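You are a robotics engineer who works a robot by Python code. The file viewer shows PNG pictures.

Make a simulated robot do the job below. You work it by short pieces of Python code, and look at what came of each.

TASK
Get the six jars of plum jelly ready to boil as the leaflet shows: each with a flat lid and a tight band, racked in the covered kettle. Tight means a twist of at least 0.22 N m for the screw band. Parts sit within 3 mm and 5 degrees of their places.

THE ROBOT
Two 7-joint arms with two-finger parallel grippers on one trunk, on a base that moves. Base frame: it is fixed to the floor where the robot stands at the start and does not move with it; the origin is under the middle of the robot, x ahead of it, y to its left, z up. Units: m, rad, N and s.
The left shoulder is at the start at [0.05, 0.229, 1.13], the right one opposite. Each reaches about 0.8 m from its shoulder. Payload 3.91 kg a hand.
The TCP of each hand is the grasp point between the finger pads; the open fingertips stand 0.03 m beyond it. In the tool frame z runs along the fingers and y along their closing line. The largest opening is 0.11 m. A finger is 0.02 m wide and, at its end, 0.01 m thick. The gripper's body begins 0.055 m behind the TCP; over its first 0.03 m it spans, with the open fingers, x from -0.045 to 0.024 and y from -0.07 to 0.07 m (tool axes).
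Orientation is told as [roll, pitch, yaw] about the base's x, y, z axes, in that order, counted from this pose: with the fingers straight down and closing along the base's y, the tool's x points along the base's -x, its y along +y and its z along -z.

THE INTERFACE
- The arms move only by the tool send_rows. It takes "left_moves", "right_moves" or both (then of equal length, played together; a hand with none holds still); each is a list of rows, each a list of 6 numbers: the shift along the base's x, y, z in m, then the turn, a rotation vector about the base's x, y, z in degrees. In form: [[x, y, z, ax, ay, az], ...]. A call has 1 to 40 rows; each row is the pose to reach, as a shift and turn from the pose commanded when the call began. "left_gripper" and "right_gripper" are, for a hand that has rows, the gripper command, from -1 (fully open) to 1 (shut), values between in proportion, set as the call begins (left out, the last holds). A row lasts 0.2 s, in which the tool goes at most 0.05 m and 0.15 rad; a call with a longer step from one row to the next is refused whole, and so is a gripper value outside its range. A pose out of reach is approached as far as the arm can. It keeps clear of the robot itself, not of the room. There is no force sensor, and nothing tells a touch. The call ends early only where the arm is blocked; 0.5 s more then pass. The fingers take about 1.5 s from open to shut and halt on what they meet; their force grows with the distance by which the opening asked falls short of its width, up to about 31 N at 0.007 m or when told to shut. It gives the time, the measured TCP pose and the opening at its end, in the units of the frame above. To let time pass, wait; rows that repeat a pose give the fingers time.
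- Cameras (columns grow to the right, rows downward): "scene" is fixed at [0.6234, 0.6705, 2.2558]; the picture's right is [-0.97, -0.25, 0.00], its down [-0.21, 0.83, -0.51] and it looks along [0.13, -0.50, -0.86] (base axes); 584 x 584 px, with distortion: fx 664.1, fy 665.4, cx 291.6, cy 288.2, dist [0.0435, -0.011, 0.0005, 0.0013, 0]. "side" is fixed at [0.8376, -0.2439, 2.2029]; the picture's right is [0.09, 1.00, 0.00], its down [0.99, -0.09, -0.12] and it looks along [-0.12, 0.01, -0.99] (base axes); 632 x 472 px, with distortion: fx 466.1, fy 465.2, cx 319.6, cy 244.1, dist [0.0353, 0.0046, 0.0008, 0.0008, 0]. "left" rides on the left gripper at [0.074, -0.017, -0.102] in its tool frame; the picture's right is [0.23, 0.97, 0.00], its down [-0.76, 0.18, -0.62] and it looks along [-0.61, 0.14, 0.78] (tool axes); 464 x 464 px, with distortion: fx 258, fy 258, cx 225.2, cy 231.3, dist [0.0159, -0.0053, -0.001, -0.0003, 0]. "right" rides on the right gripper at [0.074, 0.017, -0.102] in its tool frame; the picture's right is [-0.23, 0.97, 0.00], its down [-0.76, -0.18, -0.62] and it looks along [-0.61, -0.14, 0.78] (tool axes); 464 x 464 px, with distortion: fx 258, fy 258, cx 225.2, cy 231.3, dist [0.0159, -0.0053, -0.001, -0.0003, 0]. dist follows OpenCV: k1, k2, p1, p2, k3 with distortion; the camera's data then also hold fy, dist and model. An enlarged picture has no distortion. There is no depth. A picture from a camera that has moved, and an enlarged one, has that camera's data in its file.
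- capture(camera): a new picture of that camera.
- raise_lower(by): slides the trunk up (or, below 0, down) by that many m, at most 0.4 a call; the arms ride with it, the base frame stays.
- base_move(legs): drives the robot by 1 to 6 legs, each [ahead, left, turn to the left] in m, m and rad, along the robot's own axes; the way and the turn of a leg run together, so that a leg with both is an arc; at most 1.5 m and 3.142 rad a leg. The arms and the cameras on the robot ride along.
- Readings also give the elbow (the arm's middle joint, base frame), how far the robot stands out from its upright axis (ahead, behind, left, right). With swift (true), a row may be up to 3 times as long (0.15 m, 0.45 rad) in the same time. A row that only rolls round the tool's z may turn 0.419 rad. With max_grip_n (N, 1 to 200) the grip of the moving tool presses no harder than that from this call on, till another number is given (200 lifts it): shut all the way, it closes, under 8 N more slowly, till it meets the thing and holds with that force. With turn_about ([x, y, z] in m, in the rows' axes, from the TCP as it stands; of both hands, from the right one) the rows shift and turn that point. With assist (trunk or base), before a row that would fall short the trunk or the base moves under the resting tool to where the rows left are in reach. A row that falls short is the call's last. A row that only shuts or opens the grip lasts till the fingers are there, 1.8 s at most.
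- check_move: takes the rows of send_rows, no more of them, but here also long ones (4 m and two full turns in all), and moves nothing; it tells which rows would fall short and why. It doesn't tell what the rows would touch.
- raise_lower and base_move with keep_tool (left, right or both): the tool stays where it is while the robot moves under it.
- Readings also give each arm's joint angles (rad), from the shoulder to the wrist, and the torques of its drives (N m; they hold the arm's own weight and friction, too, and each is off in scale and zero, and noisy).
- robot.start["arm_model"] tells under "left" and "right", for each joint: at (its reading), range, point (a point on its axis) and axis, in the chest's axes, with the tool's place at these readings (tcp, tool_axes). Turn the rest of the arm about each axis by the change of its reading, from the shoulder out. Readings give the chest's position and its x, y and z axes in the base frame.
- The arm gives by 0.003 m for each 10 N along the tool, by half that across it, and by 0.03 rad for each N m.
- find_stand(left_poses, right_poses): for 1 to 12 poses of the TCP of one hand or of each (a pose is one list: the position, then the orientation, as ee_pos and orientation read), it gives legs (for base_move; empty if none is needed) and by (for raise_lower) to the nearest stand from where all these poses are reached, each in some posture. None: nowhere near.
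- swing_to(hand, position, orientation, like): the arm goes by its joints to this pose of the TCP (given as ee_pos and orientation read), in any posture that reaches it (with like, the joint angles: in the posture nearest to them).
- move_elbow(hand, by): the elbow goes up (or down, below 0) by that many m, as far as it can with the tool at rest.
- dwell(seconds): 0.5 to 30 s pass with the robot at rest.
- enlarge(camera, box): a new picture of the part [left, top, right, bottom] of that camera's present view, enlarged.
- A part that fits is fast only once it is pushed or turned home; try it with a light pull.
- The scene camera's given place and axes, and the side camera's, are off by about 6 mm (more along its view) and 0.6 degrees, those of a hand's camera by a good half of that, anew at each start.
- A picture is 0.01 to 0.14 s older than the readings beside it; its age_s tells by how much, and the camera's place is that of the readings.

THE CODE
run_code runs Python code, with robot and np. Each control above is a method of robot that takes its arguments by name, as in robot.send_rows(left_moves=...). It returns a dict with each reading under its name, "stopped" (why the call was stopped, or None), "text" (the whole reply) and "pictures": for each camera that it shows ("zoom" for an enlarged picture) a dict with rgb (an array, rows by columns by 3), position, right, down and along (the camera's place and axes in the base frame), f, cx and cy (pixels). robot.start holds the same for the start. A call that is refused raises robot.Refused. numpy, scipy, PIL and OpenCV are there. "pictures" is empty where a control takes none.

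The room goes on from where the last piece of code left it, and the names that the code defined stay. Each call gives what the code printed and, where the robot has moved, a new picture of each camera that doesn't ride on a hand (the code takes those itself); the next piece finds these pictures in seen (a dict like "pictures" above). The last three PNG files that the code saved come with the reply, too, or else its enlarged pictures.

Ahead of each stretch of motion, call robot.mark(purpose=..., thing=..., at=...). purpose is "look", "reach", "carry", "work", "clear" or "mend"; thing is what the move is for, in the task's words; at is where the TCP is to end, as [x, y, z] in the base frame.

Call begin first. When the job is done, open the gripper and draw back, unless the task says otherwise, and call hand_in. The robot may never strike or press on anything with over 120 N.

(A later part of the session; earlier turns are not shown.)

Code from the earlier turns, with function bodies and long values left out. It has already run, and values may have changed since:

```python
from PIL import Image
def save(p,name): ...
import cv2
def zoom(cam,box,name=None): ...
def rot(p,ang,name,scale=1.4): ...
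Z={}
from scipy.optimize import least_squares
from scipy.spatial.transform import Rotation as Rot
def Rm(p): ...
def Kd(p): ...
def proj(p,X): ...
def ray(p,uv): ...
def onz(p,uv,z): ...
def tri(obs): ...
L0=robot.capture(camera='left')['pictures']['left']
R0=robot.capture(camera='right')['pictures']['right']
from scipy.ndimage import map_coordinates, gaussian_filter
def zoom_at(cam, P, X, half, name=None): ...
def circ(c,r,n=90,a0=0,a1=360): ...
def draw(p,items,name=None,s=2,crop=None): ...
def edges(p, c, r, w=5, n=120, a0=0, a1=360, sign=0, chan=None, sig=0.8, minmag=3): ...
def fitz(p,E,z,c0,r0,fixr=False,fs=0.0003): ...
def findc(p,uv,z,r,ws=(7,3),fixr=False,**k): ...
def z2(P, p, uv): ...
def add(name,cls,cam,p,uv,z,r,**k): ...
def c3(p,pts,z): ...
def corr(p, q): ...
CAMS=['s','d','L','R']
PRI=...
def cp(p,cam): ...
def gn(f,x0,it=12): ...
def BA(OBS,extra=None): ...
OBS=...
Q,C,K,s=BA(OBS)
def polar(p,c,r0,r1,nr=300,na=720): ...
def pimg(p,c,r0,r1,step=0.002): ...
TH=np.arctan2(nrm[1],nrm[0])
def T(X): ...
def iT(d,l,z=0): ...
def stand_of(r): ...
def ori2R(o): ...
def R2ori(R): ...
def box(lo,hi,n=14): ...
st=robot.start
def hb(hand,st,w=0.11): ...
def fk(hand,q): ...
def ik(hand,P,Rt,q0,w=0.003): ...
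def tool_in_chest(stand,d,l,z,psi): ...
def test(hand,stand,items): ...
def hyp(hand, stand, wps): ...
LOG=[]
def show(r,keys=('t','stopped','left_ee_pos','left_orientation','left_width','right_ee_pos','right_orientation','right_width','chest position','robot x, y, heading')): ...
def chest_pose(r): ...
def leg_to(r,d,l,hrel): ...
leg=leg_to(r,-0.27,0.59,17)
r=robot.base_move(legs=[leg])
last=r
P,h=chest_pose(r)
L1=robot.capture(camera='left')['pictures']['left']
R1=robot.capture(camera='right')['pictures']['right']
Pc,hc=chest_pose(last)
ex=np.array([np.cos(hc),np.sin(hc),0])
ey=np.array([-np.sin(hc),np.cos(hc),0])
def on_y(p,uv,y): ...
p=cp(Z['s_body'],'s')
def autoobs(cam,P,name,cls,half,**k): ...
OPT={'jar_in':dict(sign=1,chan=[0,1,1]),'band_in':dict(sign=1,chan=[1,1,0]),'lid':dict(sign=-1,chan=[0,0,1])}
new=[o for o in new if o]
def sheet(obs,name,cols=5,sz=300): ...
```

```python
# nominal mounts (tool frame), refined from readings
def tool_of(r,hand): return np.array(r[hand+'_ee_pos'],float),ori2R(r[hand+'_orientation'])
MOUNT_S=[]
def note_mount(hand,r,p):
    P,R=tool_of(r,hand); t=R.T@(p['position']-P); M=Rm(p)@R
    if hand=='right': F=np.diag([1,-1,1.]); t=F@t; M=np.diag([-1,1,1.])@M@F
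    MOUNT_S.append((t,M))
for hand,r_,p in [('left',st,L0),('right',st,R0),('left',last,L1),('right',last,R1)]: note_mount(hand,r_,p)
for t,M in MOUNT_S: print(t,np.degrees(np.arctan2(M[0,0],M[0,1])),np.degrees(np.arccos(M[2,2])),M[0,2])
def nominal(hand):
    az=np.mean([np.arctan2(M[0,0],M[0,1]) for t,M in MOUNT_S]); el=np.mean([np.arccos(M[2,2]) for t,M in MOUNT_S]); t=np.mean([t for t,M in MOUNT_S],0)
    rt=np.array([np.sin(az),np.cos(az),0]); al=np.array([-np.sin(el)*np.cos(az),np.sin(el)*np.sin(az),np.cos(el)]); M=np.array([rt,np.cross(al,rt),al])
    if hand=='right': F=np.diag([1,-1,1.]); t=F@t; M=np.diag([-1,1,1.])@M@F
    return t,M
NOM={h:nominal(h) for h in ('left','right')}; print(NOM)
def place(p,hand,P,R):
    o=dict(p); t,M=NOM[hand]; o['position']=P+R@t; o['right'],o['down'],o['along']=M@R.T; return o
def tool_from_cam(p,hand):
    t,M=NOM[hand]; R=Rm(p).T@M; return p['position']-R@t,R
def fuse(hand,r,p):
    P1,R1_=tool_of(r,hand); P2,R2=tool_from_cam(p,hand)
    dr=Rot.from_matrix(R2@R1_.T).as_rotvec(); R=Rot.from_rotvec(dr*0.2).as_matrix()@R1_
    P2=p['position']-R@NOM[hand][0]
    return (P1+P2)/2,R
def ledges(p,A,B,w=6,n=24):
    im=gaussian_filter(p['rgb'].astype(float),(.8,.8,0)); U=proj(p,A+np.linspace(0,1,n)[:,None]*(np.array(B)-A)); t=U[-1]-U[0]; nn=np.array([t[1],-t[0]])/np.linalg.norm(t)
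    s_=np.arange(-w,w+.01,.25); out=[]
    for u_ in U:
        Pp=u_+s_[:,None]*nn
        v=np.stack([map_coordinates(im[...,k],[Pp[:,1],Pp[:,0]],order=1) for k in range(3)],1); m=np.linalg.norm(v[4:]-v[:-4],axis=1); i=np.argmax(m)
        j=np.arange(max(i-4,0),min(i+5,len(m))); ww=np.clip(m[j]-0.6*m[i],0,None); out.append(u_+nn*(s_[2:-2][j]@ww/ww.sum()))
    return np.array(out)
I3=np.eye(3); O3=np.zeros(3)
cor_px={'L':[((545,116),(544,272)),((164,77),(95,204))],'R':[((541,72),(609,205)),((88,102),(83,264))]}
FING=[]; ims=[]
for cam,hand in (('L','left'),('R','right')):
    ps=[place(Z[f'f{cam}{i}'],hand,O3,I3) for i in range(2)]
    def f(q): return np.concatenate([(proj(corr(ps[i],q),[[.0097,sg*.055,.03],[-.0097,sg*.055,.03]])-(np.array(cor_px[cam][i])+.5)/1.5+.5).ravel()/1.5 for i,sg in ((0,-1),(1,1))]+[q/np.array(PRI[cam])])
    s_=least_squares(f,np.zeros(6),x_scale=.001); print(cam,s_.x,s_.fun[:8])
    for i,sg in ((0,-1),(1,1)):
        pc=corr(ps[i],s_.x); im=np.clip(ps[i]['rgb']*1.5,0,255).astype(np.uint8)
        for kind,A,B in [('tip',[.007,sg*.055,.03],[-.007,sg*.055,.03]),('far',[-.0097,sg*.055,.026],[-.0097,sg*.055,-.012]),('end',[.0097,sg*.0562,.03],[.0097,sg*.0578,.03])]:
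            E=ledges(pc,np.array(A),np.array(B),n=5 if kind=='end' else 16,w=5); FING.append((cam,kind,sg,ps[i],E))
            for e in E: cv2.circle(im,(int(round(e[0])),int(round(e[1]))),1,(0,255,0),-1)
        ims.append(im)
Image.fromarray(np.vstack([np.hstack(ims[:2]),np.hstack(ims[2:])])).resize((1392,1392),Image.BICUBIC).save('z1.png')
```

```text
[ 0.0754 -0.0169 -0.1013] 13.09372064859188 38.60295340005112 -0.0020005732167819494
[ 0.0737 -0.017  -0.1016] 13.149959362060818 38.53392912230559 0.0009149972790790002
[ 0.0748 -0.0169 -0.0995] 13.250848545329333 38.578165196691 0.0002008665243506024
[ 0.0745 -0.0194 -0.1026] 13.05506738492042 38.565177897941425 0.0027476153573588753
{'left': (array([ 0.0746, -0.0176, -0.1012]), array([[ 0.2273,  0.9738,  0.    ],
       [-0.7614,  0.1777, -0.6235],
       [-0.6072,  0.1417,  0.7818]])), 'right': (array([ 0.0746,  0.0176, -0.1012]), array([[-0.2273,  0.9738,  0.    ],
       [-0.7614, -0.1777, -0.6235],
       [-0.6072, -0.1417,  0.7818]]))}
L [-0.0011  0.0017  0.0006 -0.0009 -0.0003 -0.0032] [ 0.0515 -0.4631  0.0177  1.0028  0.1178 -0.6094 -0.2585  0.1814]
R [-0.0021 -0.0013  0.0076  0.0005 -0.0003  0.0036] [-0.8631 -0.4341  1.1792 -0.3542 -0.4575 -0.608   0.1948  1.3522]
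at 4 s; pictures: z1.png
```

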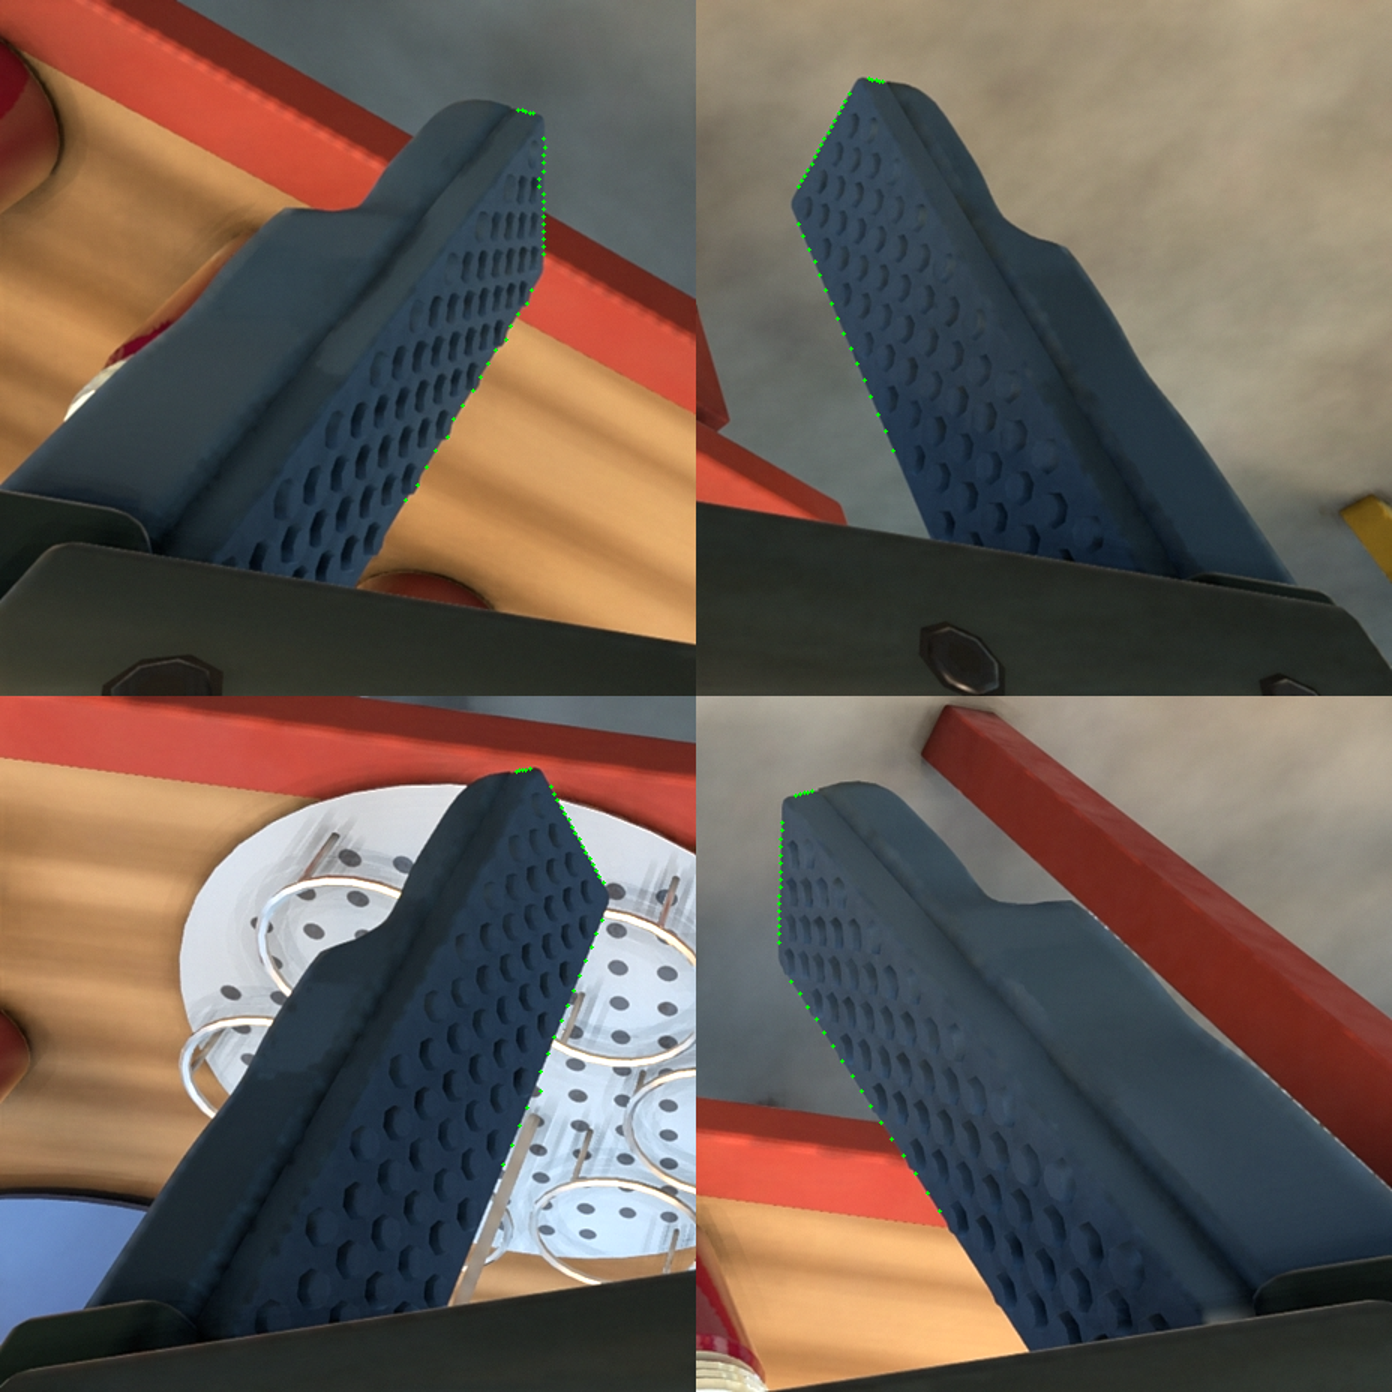

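```python
az,el=np.radians(13.13),np.radians(38.57)
rt=np.array([np.sin(az),np.cos(az),0]); al=np.array([-np.sin(el)*np.cos(az),np.sin(el)*np.sin(az),np.cos(el)]); M_=np.array([rt,np.cross(al,rt),al]); F_=np.diag([1,-1,1.])
NOM={'left':(np.array([.0742,-.0173,-.1018]),M_),'right':(np.array([.0742,.0173,-.1018]),np.diag([-1,1,1.])@M_@F_)}
HAND={'L':'left','R':'right'}; CAMOF={'left':'L','right':'R'}
rod=lambda v:cv2.Rodrigues(np.array(v,float))[0]
V={}; FAC=[]
def solve(it=8,verbose=True):
    keys=sorted({k for f in FAC for k in f[1]},key=str); idx={}; n=0
    for k in keys: idx[k]=n; n+=len(V[k])
    for t in range(it):
        A=np.eye(n)*1e-2; b=np.zeros(n); cost=0
        for nm,ks,fn in FAC:
            xs=[V[k] for k in ks]; r=fn(*xs); cols=[];J=[]
            for i,k in enumerate(ks):
                for j in range(len(xs[i])):
                    y=list(xs); y[i]=xs[i].copy(); y[i][j]+=1e-6; J.append((fn(*y)-r)/1e-6); cols.append(idx[k]+j)
            J=np.array(J).T; w=1/np.sqrt(1+(r/3)**2) if not nm[0].startswith('prior') else np.ones(len(r))
            J=J*w[:,None]; r=r*w; A[np.ix_(cols,cols)]+=J.T@J; b[cols]+=J.T@r; cost+=r@r
        d=-np.linalg.solve(A,b)
        for k in keys: V[k]=V[k]+d[idx[k]:idx[k]+len(V[k])]
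        if np.abs(d).max()<2e-5: break
    sd=np.sqrt(np.diag(np.linalg.inv(A))); global SD; SD={k:sd[idx[k]:idx[k]+len(V[k])] for k in keys}
    for k in CAMS: Q[k]=V[k]
    for k in keys:
        if k[0]=='xy': C[k[1]]=V[k]
        if k[0]=='zr': K[k[1]]=V[k]
    if verbose: print('cost',round(cost,1),'iters',t+1)
def prior(k,mu,sig):
    mu=np.array(mu,float);sig=np.array(sig,float); V.setdefault(k,mu.copy()); FAC.append((('prior',k),[k],lambda x:(x-mu)/sig))
for k in CAMS: V[k]=Q[k].copy(); prior(k,np.zeros(6),PRI[k])
VIEW={}
def add_view(vid,hand,P,R,sp=.0005,sr=.0008):
    VIEW[vid]=(hand,P,R); prior(('view',vid),np.zeros(6),[sp]*3+[sr]*3)
def camera(cam,q,vid=None,dv=None,p=None):
    if vid is None: M0=Rm(p); o=p['position']
    else:
        hand,P,R=VIEW[vid]; R=rod(dv[3:])@R; t,M=NOM[hand]; o=P+dv[:3]+R@t; M0=M@R.T
    return o+M0.T@q[:3],rod(q[3:]).T@M0
def add_circle(o,vid=None,sig=0.0003):
    n,c,cam,p,E,c0,r0=o
    E=E[np.linspace(0,len(E)-1,min(len(E),20)).astype(int)]; M0=Rm(p); v=ray(p,E)@M0.T; pos=p['position']
    V.setdefault(('xy',n),np.array(C.get(n,c0[:2]),float)); V.setdefault(('zr',c),np.array(K.get(c,[c0[2],r0]),float))
    def fn(q,xy,zr,dv=None):
        if vid is None: oo,M=pos+M0.T@q[:3],rod(q[3:]).T@M0
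        else: oo,M=camera(cam,q,vid,dv)
        w=v@M; X=oo[:2]+w[:,:2]*((zr[0]-oo[2])/w[:,2])[:,None]
        return (np.linalg.norm(X-xy,axis=1)-zr[1])/sig
    FAC.append((('circ',n,cam,vid),[cam,('xy',n),('zr',c)]+([('view',vid)] if vid is not None else []),fn))
prior('fing',[.0097,.055,.03],[.0003,.0002,.0003])
for cam,kind,sg,p,E in FING:
    v=ray(p,E)@Rm(p).T
    def fn(q,g,cam=cam,kind=kind,sg=sg,v=v):
        t,M0=NOM[HAND[cam]]; o=t+M0.T@q[:3]; w=v@(rod(q[3:]).T@M0)
        A,d={'tip':([0,sg*g[1],g[2]],[1,0,0]),'far':([-g[0],sg*g[1],0],[0,0,1]),'end':([g[0],0,g[2]],[0,1,0])}[kind]
        nn=np.cross(w,d); nn/=np.linalg.norm(nn,axis=1,keepdims=True); return nn@(np.array(A)-o)/(0.0002 if kind=='end' else 0.0004)
    FAC.append((('fing',cam,kind,sg),[cam,'fing'],fn))
add_view('L0','left',*fuse('left',st,L0)); add_view('R0','right',*fuse('right',st,R0)); add_view('L1','left',*fuse('left',last,L1)); add_view('R1','right',*fuse('right',last,R1))
for o in OBS: add_circle(o,o[2]+'0' if o[2] in 'LR' else None,sig=0.001 if o[1] in('rack','cover') else 0.0005 if o[1]=='kettle' else 0.0003)
for o in new: add_circle(o,o[2]+'1')
solve()
def report(pref=None):
    for k in V:
        if k in SD and (pref is None or k[0] in pref or k in pref): print(k,V[k],'sd',SD[k]*1000)
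report()
def resid(kind='circ',thr=0.6):
    for nm,ks,fn in FAC:
        if nm[0]==kind:
            e=np.sqrt(np.mean(fn(*[V[k] for k in ks])**2))
            if e>thr: print(nm,round(e,2))
resid();resid('fing',0.3)
```

```text
cost 113.0 iters 3
s [-0.0005  0.0003 -0.0007  0.008  -0.0071 -0.0008] sd [1.1131 1.0376 1.8455 0.6131 0.6403 0.7941]
d [ 0.0024  0.0041  0.0045  0.0011 -0.0019  0.0066] sd [0.9329 1.2114 1.468  0.8787 0.6744 0.8649]
L [-0.0011  0.0013  0.0004  0.0005 -0.0001 -0.0031] sd [0.1832 0.2563 0.5893 0.9263 1.065  0.722 ]
R [-0.0018 -0.0025  0.0072 -0.0045 -0.0003  0.0029] sd [0.1944 0.27   0.5688 1.2144 1.1625 0.7683]
fing [0.0096 0.0551 0.0299] sd [0.0679 0.1919 0.2969]
('view', 'L0') [-0.0004 -0.0001 -0.0004 -0.0001  0.0005 -0.    ] sd [0.4506 0.4165 0.4523 0.7725 0.7387 0.7656]
('view', 'R0') [ 0.0001 -0.0002  0.0004 -0.0001 -0.0005 -0.0001] sd [0.439  0.3802 0.4431 0.7767 0.7539 0.7689]
('view', 'L1') [ 0.0003 -0.0001  0.0002 -0.     -0.0005 -0.0001] sd [0.4027 0.3463 0.3767 0.7159 0.728  0.7005]
('view', 'R1') [-0.0001  0.0003 -0.0003  0.0002  0.0003 -0.    ] sd [0.3717 0.3805 0.3998 0.7373 0.7459 0.7199]
('xy', 'lid0') [0.8744 0.1229] sd [0.6806 0.5317]
('zr', 'lid') [0.823 0.033] sd [0.8746 0.0478]
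('xy', 'lid1') [0.7959 0.1553] sd [0.6243 0.5381]
('xy', 'lid2') [0.904  0.2078] sd [0.7358 0.6281]
('xy', 'lid3') [0.8313 0.2297] sd [0.6803 0.6311]
('xy', 'lid4') [0.9387 0.283 ] sd [0.7971 0.7256]
('xy', 'lid5') [0.8646 0.3158] sd [0.7441 0.7427]
('xy', 'jar0') [ 0.8421 -0.0791] sd [0.597  0.3786]
('zr', 'jar_in') [0.8962 0.0283] sd [0.807  0.0397]
('xy', 'jar1') [ 0.7834 -0.1607] sd [0.543  0.3488]
('xy', 'jar2') [ 0.687 -0.113] sd [0.4777 0.3359]
('xy', 'jar3') [ 0.6309 -0.2196] sd [0.4526 0.3366]
('xy', 'jar4') [ 0.7141 -0.2822] sd [0.5036 0.379 ]
('xy', 'jar5') [ 0.5522 -0.7047] sd [0.646  0.8395]
('xy', 'band0') [1.0735 0.2592] sd [0.9233 0.7501]
('zr', 'band_in') [0.814  0.0288] sd [0.8797 0.0427]
('xy', 'band1') [1.0676 0.1538] sd [0.887 0.647]
('xy', 'band2') [1.0287 0.0756] sd [0.8272 0.5644]
('xy', 'band3') [ 0.9905 -0.0348] sd [0.7666 0.4791]
('xy', 'band4') [0.8904 0.0105] sd [0.666 0.452]
('xy', 'band5') [ 0.4598 -0.6573] sd [0.6335 0.8046]
('xy', 'kettle') [ 0.9615 -0.3497] sd [0.7437 0.529 ]
('zr', 'kettle') [0.9677 0.1456] sd [0.8384 0.2179]
('xy', 'rack') [ 0.6226 -0.4731] sd [0.5863 0.704 ]
('zr', 'rack') [0.7997 0.1373] sd [1.1508 0.2554]
('xy', 'cover') [ 0.7913 -0.7698] sd [0.8037 1.1123]
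('zr', 'cover') [0.8099 0.1487] sd [1.1863 0.2753]
('circ', 'kettle', 's', None) 0.67
('circ', 'rack', 's', None) 0.74
('circ', 'rack', 'd', None) 0.66
('fing', 'L', 'tip', -1) 0.47
('fing', 'R', 'far', -1) 0.45
at 4 s; pictures: none, as the robot has not moved
```

```python
from scipy.optimize import minimize
def vcam(p,vid):
    hand=VIEW[vid][0]; o,M=camera(CAMOF[hand],Q[CAMOF[hand]],vid,V[('view',vid)]); q=dict(p); q['position']=o; q['right'],q['down'],q['along']=M; return q
def ortho(p,c,z,half,n=800,yaw=None):
    # top view on the plane z; picture up = direction yaw
    yaw=TH if yaw is None else yaw; f=np.array([np.cos(yaw),np.sin(yaw)]); l=np.array([-f[1],f[0]])
    g=np.linspace(half,-half,n); b,a=np.meshgrid(g,g); X=np.array(c[:2])+a[...,None]*f+b[...,None]*l
    U=proj(p,np.c_[X.reshape(-1,2),np.full(n*n,z)]).astype(np.float32).reshape(n,n,2); return cv2.remap(p['rgb'],U[...,0],U[...,1],cv2.INTER_CUBIC)
Z['r1rack']=zoom('right',[35,0,235,200])
pr=vcam(Z['r1rack'],'R1'); pd=cp(Z['d_rack'],'d'); ps=cp(Z['s_rack'],'s')
pts=[tri([(ps,a),(pd,b)])[0] for a,b in [((280,110),(263,252)),((375,160),(288,168)),((129,252),(335,367)),((207,379),(436,274)),((381,397),(407,144)),((470,286),(279,105)),((389,163),(178,196)),((221,148),(206,328))]]
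print(np.array(pts)); ZR=np.mean([x[2] for x in pts[2:]])
def rings(x,z,n=72):
    return np.vstack([circ([x[0]+x[3]*np.cos(x[2]+np.radians(30+60*k)),x[1]+x[3]*np.sin(x[2]+np.radians(30+60*k)),z],x[4],n) for k in range(6)])
def fitrings(p,x0,z,free=5,score=None):
    im=p['rgb'].astype(float); sc=gaussian_filter(im[...,2]-im[...,0] if score is None else score,1.5)
    def f(d):
        x=np.array(x0,float); x[:free]+=d*np.array([.001,.001,.01,.001,.001])[:free]; U=proj(p,rings(x,z)); return -map_coordinates(sc,[U[:,1],U[:,0]],order=1).mean()
    s_=minimize(f,np.zeros(free),method='Nelder-Mead',options=dict(initial_simplex=np.vstack([np.zeros(free),np.eye(free)*.7]),xatol=.01,fatol=1e-3)); x=np.array(x0,float); x[:free]+=s_.x*np.array([.001,.001,.01,.001,.001])[:free]; return x
RK=fitrings(pd,[*C['rack'],TH,0.086,0.038],ZR); print('rings',RK,np.degrees(RK[2]),ZR)
hd=np.array([np.cos(RK[2]),np.sin(RK[2]),0]); hl=np.array([-hd[1],hd[0],0])
def handle(c,z,hd,r=0.009,L=0.025):
    hl=np.array([-hd[1],hd[0],0]); a=np.radians(np.arange(0,360,10))[:,None]
    return np.vstack([np.array([c[0],c[1],z])+sg*L*hd+r*(np.cos(a)*hl+np.sin(a)*[0,0,1]) for sg in(-1,1)])
its=[rings(RK,ZR),handle(RK,0.9375,hd),circ([*RK[:2],0.8],0.1375,180)]
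draw(pr,its,'z1.png',s=3); draw(ps,its,'z2.png',s=2)
im=ortho(cp(Z['d_kettle'],'d'),C['kettle'],0.9385,0.2,n=1201).copy()
for k in range(0,1201,100): cv2.line(im,(0,k),(1200,k),(0,255,0),1); cv2.line(im,(k,0),(k,1200),(0,255,0),1)
Image.fromarray(np.hstack([im[400:800,:300],im[400:800,900:]])).resize((1202,800),Image.BICUBIC).save('z3.png')
```

```text
[[ 0.6481 -0.4811  0.9386]
 [ 0.5992 -0.4631  0.9366]
 [ 0.7088 -0.4617  0.8333]
 [ 0.6563 -0.3935  0.8326]
 [ 0.571  -0.4049  0.8312]
 [ 0.5379 -0.484   0.8318]
 [ 0.59   -0.5524  0.8324]
 [ 0.6759 -0.5409  0.8325]]
rings [ 0.6236 -0.4738 -0.3968  0.0861  0.0376] -22.736394172372826 0.8323014590599916
at 4 s; pictures: z1.png, z2.png, z3.png
```

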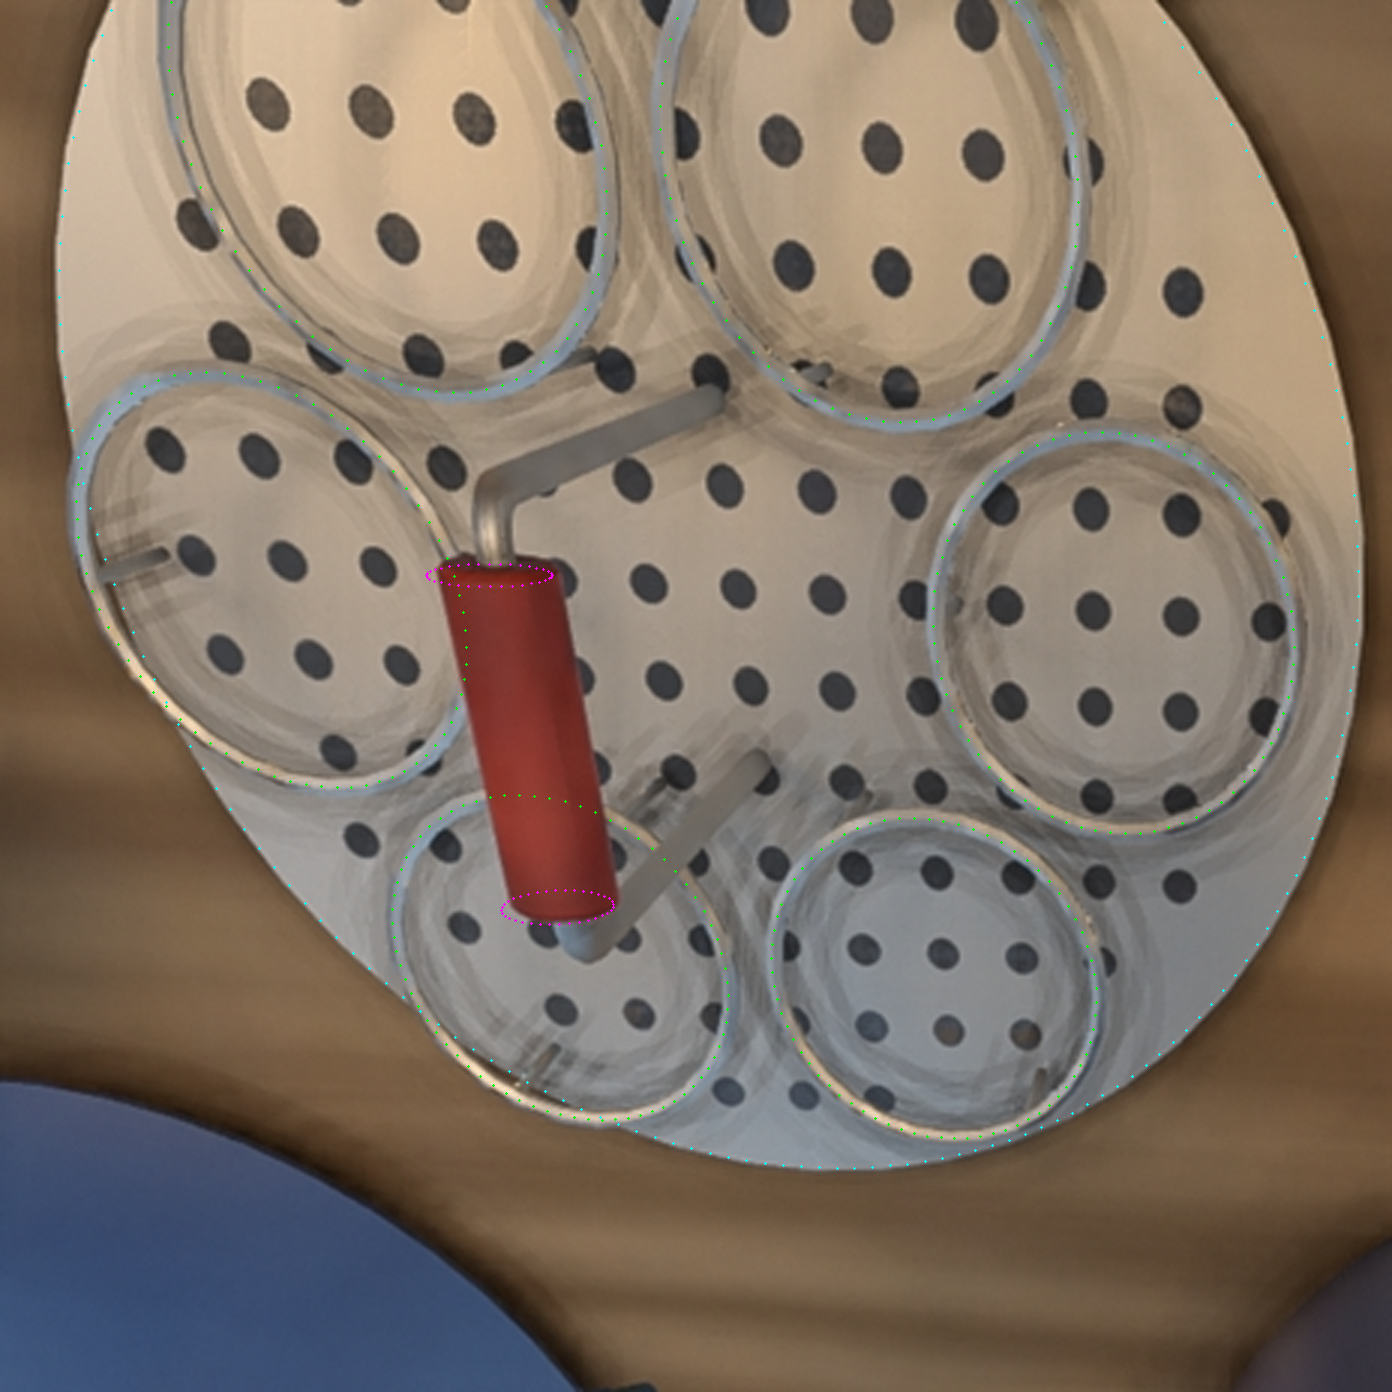

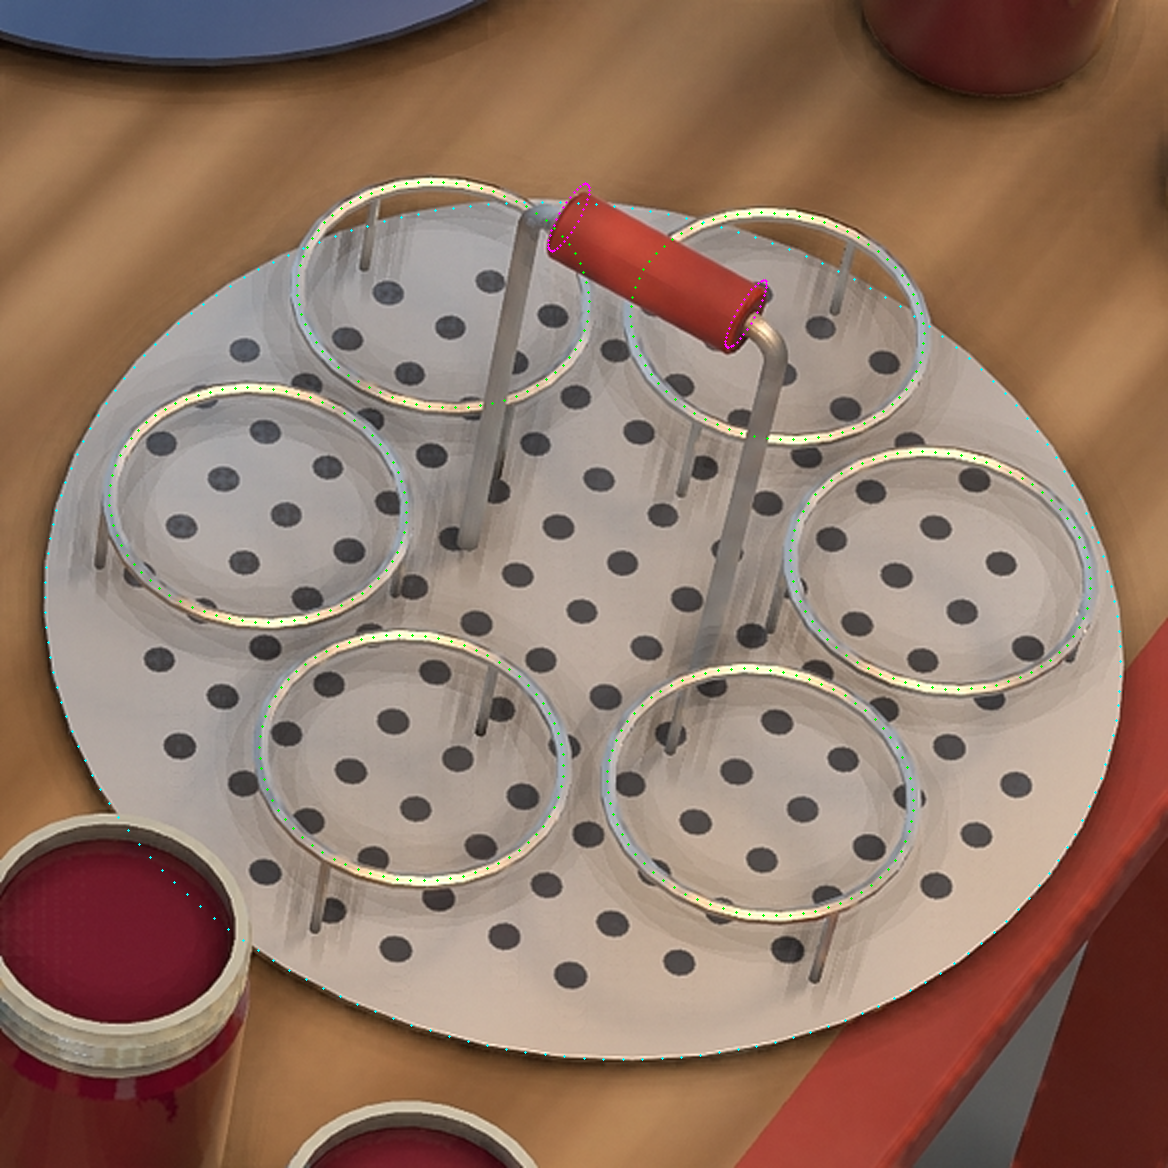

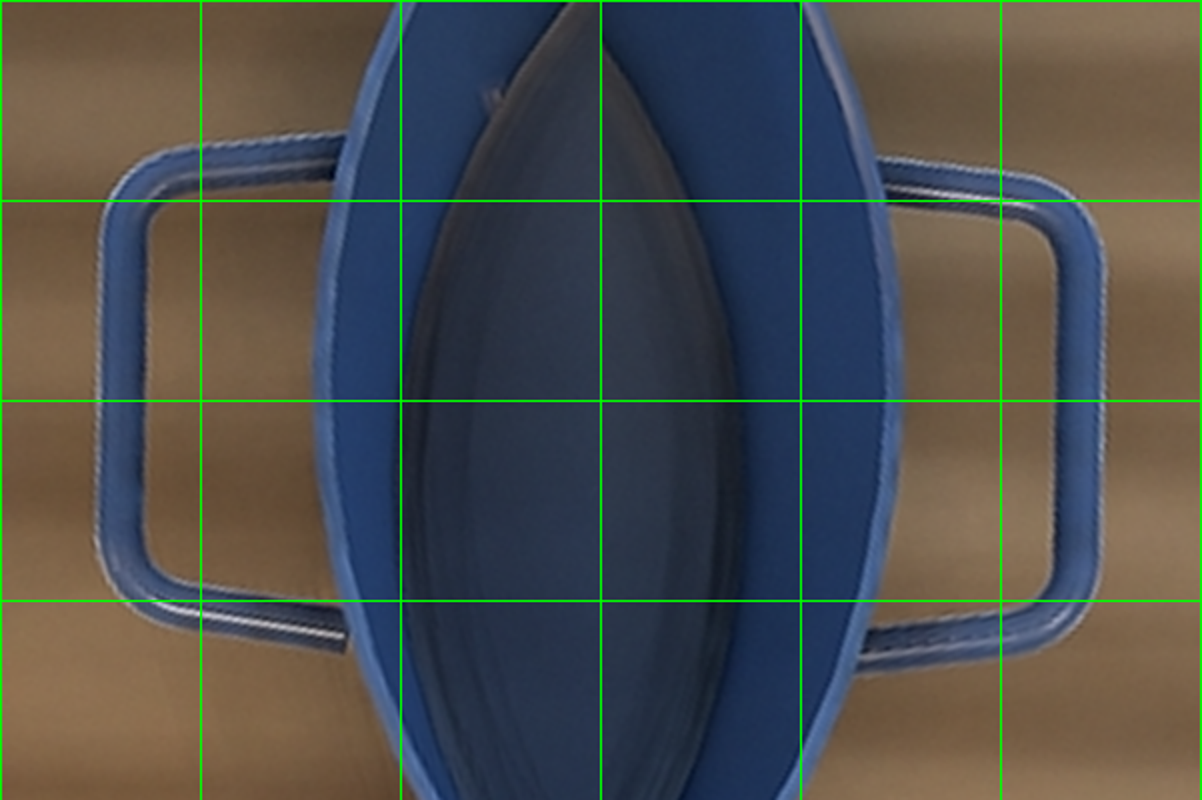

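```python
KYAW=TH-np.radians(0.8); ZT=0.798
def yaw_of(R): return R2ori(R)[2]
def gcmd(w): return float(np.clip(1-2*w/0.11,-1,1))
CMD={}; RES={'left':[],'right':[]}
def wrap(a): return (a+np.pi)%(2*np.pi)-np.pi
def sample(hand,r):
    p=robot.capture(camera=hand)['pictures'][hand]; P,R=fuse(hand,r,p); return P,R,p
def reset_cmd(r):
    for hand in ('left','right'):
        P,R,p=sample(hand,r); old=CMD.get(hand); y=yaw_of(R)
        if old is not None: y=old[3]+wrap(y-old[3])
        CMD[hand]=np.r_[P,y]; RES[hand]=[np.zeros(4)]
def curve(wps,rad):
    # polyline in (x,y,z,yaw) with rounded corners
    W=[np.array(w,float) for w in wps]; pts=[W[0]]
    rad=np.broadcast_to(rad,(max(len(W)-2,1),))
    for i in range(1,len(W)-1):
        a,b,c=W[i-1],W[i],W[i+1]; la=np.linalg.norm((b-a)[:3])+1e-9; lc=np.linalg.norm((c-b)[:3])+1e-9
        fa=min(rad[i-1]/la,0.5 if i>1 else 0.95); fc=min(rad[i-1]/lc,0.5 if i<len(W)-2 else 0.95)
        p0=b+(a-b)*fa; p2=b+(c-b)*fc
        for t in np.linspace(0,1,25): pts.append((1-t)**2*p0+2*t*(1-t)*b+t*t*p2)
    pts.append(W[-1]); out=[pts[0]]
    for p in pts[1:]:
        n=int(max(np.linalg.norm((p-out[-1])[:3])/0.001,abs(p[3]-out[-1][3])/0.005))+1; s0=out[-1].copy()
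        if np.abs(p-s0).max()>1e-9: out+=[s0+(p-s0)*(k+1)/n for k in range(n)]
    return np.array(out)
def timed(Pts,v=0.045,w=0.14,acc=0.33,v0=0.2,v1=0.12,n=None):
    # rows along the curve; speeds as parts of the top speed, per row
    ds=np.maximum(np.linalg.norm(np.diff(Pts[:,:3],axis=0),axis=1)/v,np.abs(np.diff(Pts[:,3]))/w); s_=np.r_[0,np.cumsum(ds)]
    sp=np.minimum(1,np.minimum(np.sqrt(v0**2+2*acc*s_),np.sqrt(v1**2+2*acc*0.6*(s_[-1]-s_))))
    t=np.r_[0,np.cumsum(ds/((sp[1:]+sp[:-1])/2))]; N=max(int(np.ceil(t[-1])),1)
    if n: N=max(N,n)
    tt=np.linspace(0,t[-1],N+1)[1:]; return np.stack([np.interp(tt,t,Pts[:,k]) for k in range(4)],1)
def plan(hand,wps,rad=0.06,n=None,**k): return timed(curve([CMD[hand]]+list(wps),rad),n=n,**k)
def rows_of(hand,A): return [[*map(float,a[:3]-CMD[hand][:3]),0.,0.,float(np.degrees(a[3]-CMD[hand][3]))] for a in A]
def check(**paths):
    kw={}
    n=max(len(A) for A in paths.values())
    for h,A in paths.items():
        A=np.vstack([A]+[A[-1:]]*(n-len(A))); 
        if n>40: A=A[np.unique(np.linspace(0,n-1,40).astype(int))]
        kw[h+'_moves']=rows_of(h,A)
    t=robot.check_move(**kw)['text']; return t
PIC={}
def send(paths,grip=None,free=True,quiet=False,**kw):
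    global last
    n=max(len(A) for A in paths.values()); paths={h:np.vstack([A]+[A[-1:]]*(n-len(A))) for h,A in paths.items()}
    for i in range(0,n,40):
        k=dict(kw)
        for h,A in paths.items():
            k[h+'_moves']=rows_of(h,A[i:i+40])
            if grip and h in grip and i==0: k[h+'_gripper']=grip[h]
        r=robot.send_rows(**k); last=r
        if r['stopped']: print('STOPPED',r['text']); raise RuntimeError('stopped')
        for h,A in paths.items(): CMD[h]=A[i:i+40][-1].copy()
    for h in paths:
        P,R,p=sample(h,r); PIC[h]=(P,R,p); o=R2ori(R); e=np.r_[P-CMD[h][:3],wrap(o[2]-CMD[h][3])]
        if free: RES[h].append(e)
        LOG.append((r['t'],h,CMD[h].copy(),P,o,r[h+'_width'],r[h+'_joint angles'],r[h+'_joint torques'],free))
        if not quiet: print(f"t={r['t']} {h} n={n} cmd",CMD[h][:3],round(np.degrees(CMD[h][3]),1),'err mm/mrad',np.round(e*1000,1),'tilt',np.round(o[:2]*1000,1),'w',r[h+'_width'],'q',r[h+'_joint angles'],'tq',r[h+'_joint torques'],'chest z',r['chest position'][2])
    return r
def hold(hand,n=1): return np.tile(CMD[hand],(n,1))
def mark(purpose,thing,at): robot.mark(purpose=purpose,thing=thing,at=[round(float(x),4) for x in at[:3]])
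reset_cmd(last); print(CMD)
g=np.array([0.6234,-0.4737,0.940,RK[2]])
A=plan('right',[g+[0,0,0.12,0],g],rad=0.08)
Pc,hc=chest_pose(last)
pl=np.r_[Pc[:2]+0.33*ex[:2]+0.42*ey[:2],CMD['left'][2]-0.02,hc+np.radians(50)]
B=plan('left',[pl],n=len(A)); print(len(A),len(B),check(right=A,left=B))
mark('reach','rack',g)
r=send({'right':A,'left':B},grip={'right':gcmd(0.045),'left':gcmd(0.076)})
Image.fromarray(np.hstack([PIC['left'][2]['rgb'],PIC['right'][2]['rgb']])).resize((1392,696),Image.BICUBIC).save('z1.png')
```

```text
{'left': array([ 0.8   , -0.0639,  1.166 , -0.1076]), 'right': array([ 0.6655, -0.35  ,  1.1594, -0.1087])}
9 11 every row is in reach
t=6.4 right n=11 cmd [ 0.6234 -0.4737  0.94  ] -22.7 err mm/mrad [ 0.1  1.  -0.3  3.8] tilt [ 0.7 -2.8] w 0.0446 q [1.34, 1.391, -1.548, 2.215, -1.73, 1.431, -2.023] tq [7.6, 3.2, 3.95, 1.03, 0.09, 0.04, 0.02] chest z 1.1907
t=6.4 left n=11 cmd [0.6971 0.2684 1.146 ] 43.8 err mm/mrad [-0.7 -0.1  1.6 -3. ] tilt [-3.9  2. ] w 0.0759 q [2.192, 1.51, -1.716, 1.969, -1.335, 1.988, -1.765] tq [6.55, -5.47, 5.85, -0.96, -0.06, 0.06, 0.11] chest z 1.1907
at 6 s; pictures: scene, side, z1.png
```

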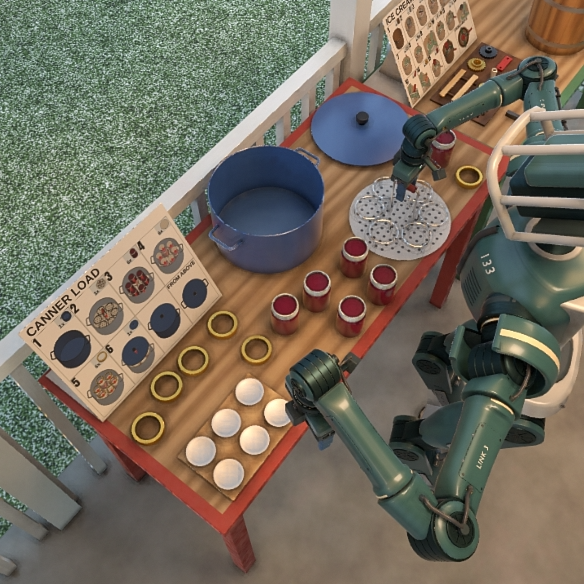

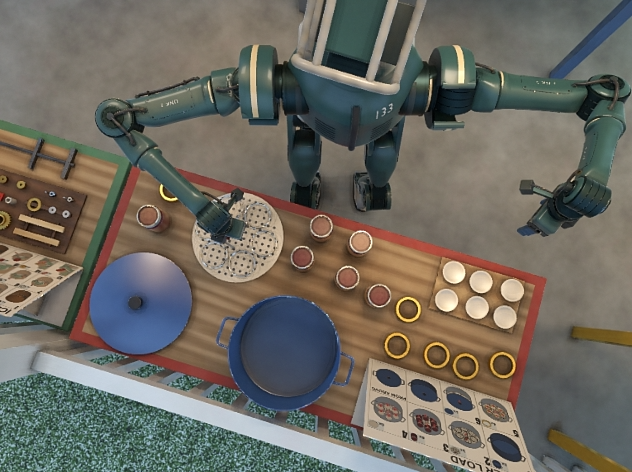

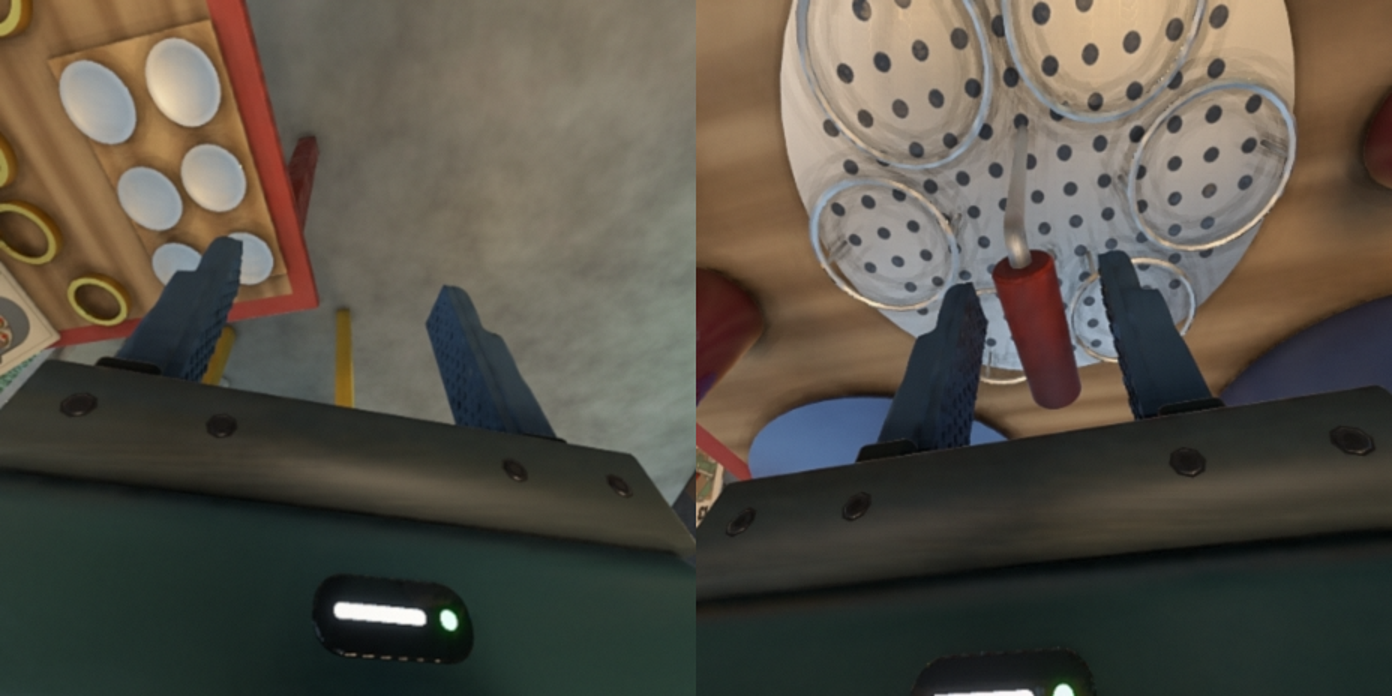

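```python
NV=[1]
def newview(hand):
    P,R,p=PIC[hand]; NV[0]+=1; vid=f'{CAMOF[hand]}{NV[0]}'; add_view(vid,hand,P,R); return vid
def hcam(p,hand,P=None,R=None):
    if P is None: P,R=PIC[hand][:2]
    return corr(place(p,hand,P,R),Q[CAMOF[hand]])
def tcam(p,hand): return hcam(p,hand,O3,I3)
def hobs(hand,name,cls,half=0.042,c=None,r=None,**k):
    cam=CAMOF[hand]; P,R,p0=PIC[hand]; pc=hcam(p0,hand)
    c=np.array([*C[name],K[cls][0]]) if c is None else np.array(c,float); r=K[cls][1] if r is None else r
    U=proj(pc,circ(c,half)); lo=np.clip(U.min(0),0,463); hi=np.clip(U.max(0),0,463); m=(lo+hi)/2; hh=min(max((hi-lo).max()/2,39),231)
    l=min(max(m[0]-hh,0),464-2*hh); t=min(max(m[1]-hh,0),464-2*hh)
    p=zoom(hand,[int(l),int(t),int(l+2*hh),int(t+2*hh)])
    kk=dict(OPT.get(cls,{})); kk['ws']=(14,6,3); kk.update(k)
    c2,r2,E,q=findc(hcam(p,hand),c,c[2],r,**kk); print(name,cam,'d',np.round((c2-c)[:2]*1000,2),'r',round(r2,4),len(E),np.round(q,4))
    return (name,cls,cam,p,E,c2,r2)
vid=newview('left'); o_=[hobs('left',f'lid{i}','lid') for i in range(4)]+[hobs('left','band0','band_in')]
for o in o_: add_circle(o,vid)
solve(); report(['L','R',('view',vid)])
p=hcam(zoom('right',[40,0,420,300]),'right')
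draw(p,[rings(RK,ZR),handle(RK,0.9355,hd),circ([*RK[:2],0.8],0.1375,180)],'z1.png',s=3)
```

```text
lid0 L d [-1.06  0.53] r 0.033 120 [1.     0.0001]
lid1 L d [-1.1   0.39] r 0.033 120 [1. 0.]
lid2 L d [-1.27  0.52] r 0.033 120 [1.     0.0001]
lid3 L d [-1.27  0.43] r 0.033 120 [1.     0.0001]
band0 L d [-1.55  0.72] r 0.0288 120 [1. 0.]
cost 121.1 iters 3
L [-0.0011  0.0014  0.0003  0.0005 -0.0002 -0.0033] sd [0.1553 0.2449 0.5727 0.8069 0.8861 0.656 ]
R [-0.0019 -0.0025  0.0071 -0.0044  0.0001  0.0027] sd [0.1878 0.2672 0.5549 1.199  1.1198 0.7568]
('view', 'L2') [ 0.0005 -0.0002  0.0001  0.     -0.0005 -0.0006] sd [0.366  0.3938 0.3903 0.7163 0.6557 0.5805]
at 6 s; pictures: z1.png
```

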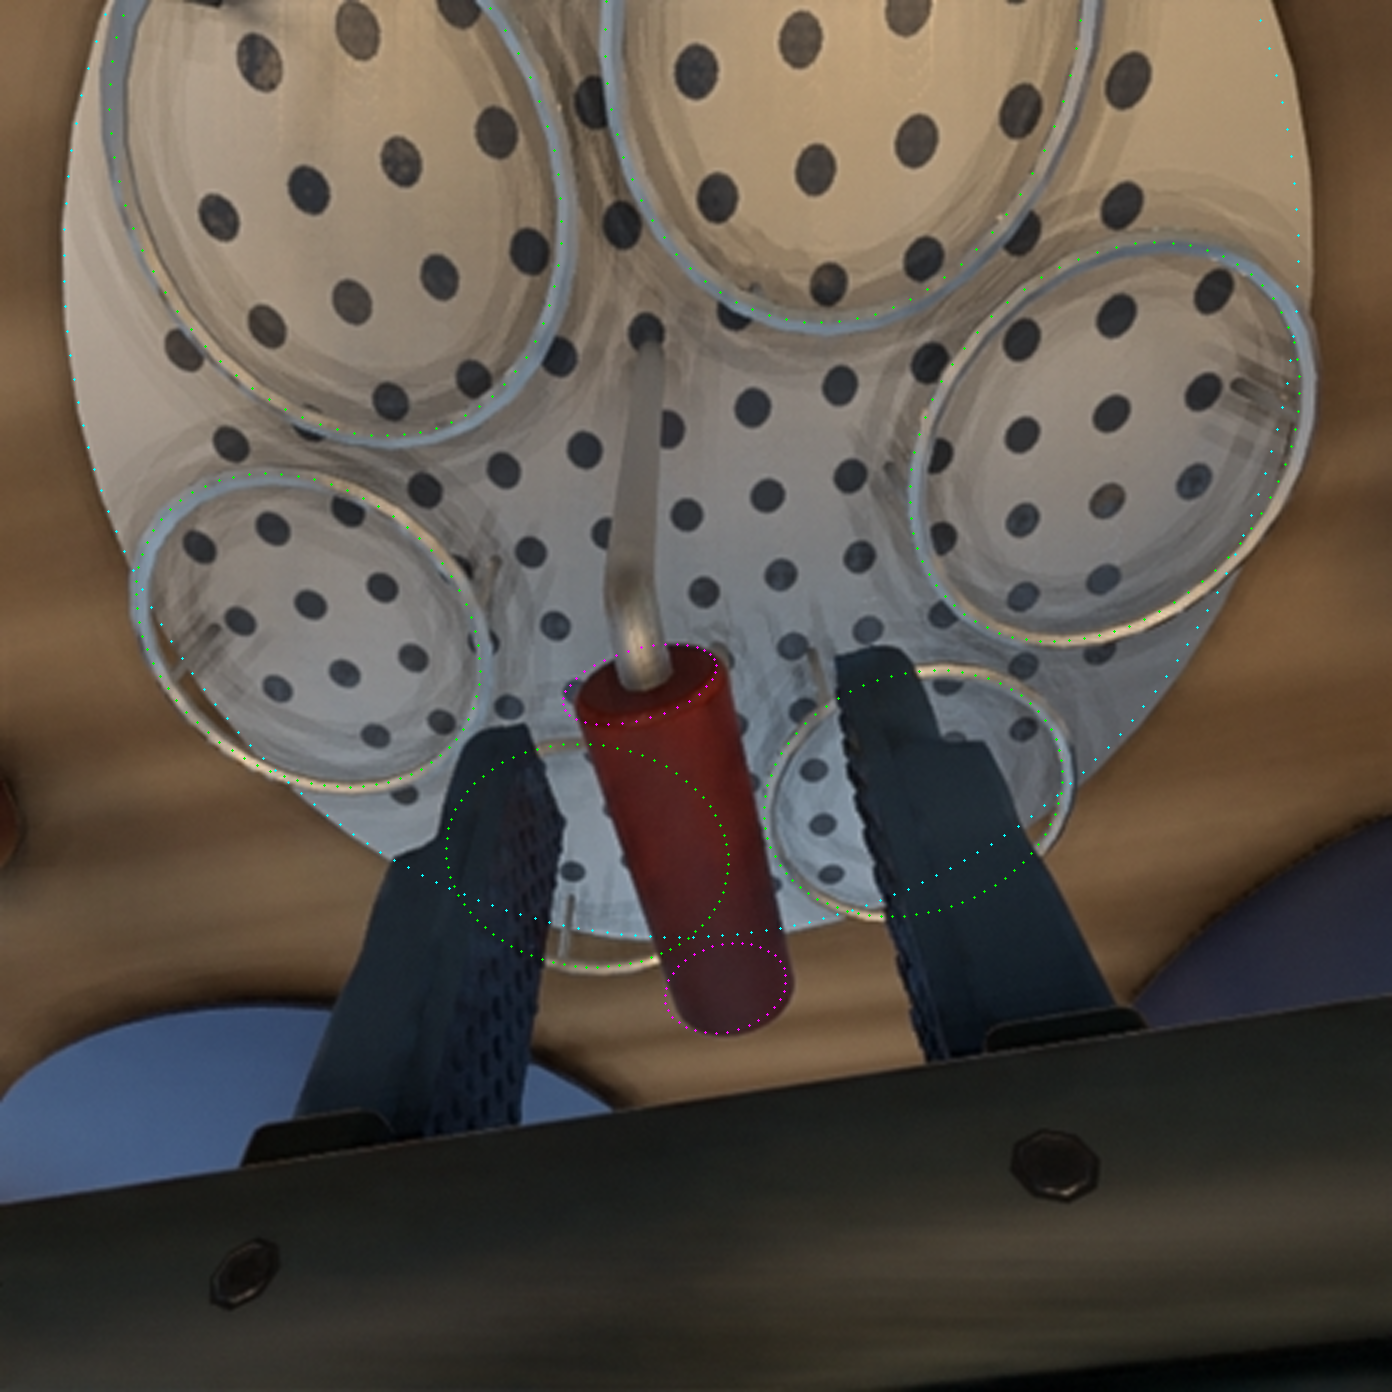

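```python
from scipy import ndimage as ndi
def blobs(p,c,z,half=0.14,res=0.00025,yaw=0.):
    # dark holes, found in a top view of the plate; returns their pixels in p
    n=int(2*half/res)+1; im=ortho(p,c,z,half,n,yaw).astype(np.float32).mean(2)
    bg=cv2.morphologyEx(im,cv2.MORPH_CLOSE,cv2.getStructuringElement(cv2.MORPH_ELLIPSE,(41,41))); bg=cv2.GaussianBlur(bg,(0,0),4)
    m=(cv2.GaussianBlur(im,(0,0),1)<0.66*bg)&(im>3); lab,k=ndi.label(m); out=[]
    f=np.array([np.cos(yaw),np.sin(yaw)]); l=np.array([-f[1],f[0]])
    for i,sl in enumerate(ndi.find_objects(lab)):
        yy,xx=np.nonzero(lab[sl]==i+1); a=len(yy)*res*res; r_=np.sqrt(a/np.pi)
        if not 0.0026<r_<0.0039: continue
        ev=np.linalg.eigvalsh(np.cov(np.c_[yy,xx].T))
        if ev[1]/ev[0]>1.22 or np.sqrt(ev.sum()*2)*res/r_>1.02: continue
        y=yy.mean()+sl[0].start; x=xx.mean()+sl[1].start
        X=np.array(c[:2])+(half-y*res)*f+(half-x*res)*l
        if np.linalg.norm(X-np.array(c[:2]))<0.132: out.append([*X,z])
    out=np.array(out).reshape(-1,3); return out,(proj(p,out) if len(out) else np.zeros((0,2)))
pd=cp(Z['d_rack'],'d'); X,U=blobs(pd,RK,0.8); loc=np.c_[(X[:,:2]-RK[:2])@hd[:2],(X[:,:2]-RK[:2])@hl[:2]]
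print(len(X)); print(np.sort(loc[:,0]).round(4)); print(np.sort(loc[:,1]).round(4))
```

```text
0
[]
[]
at 6 s; pictures: none, as the robot has not moved
```

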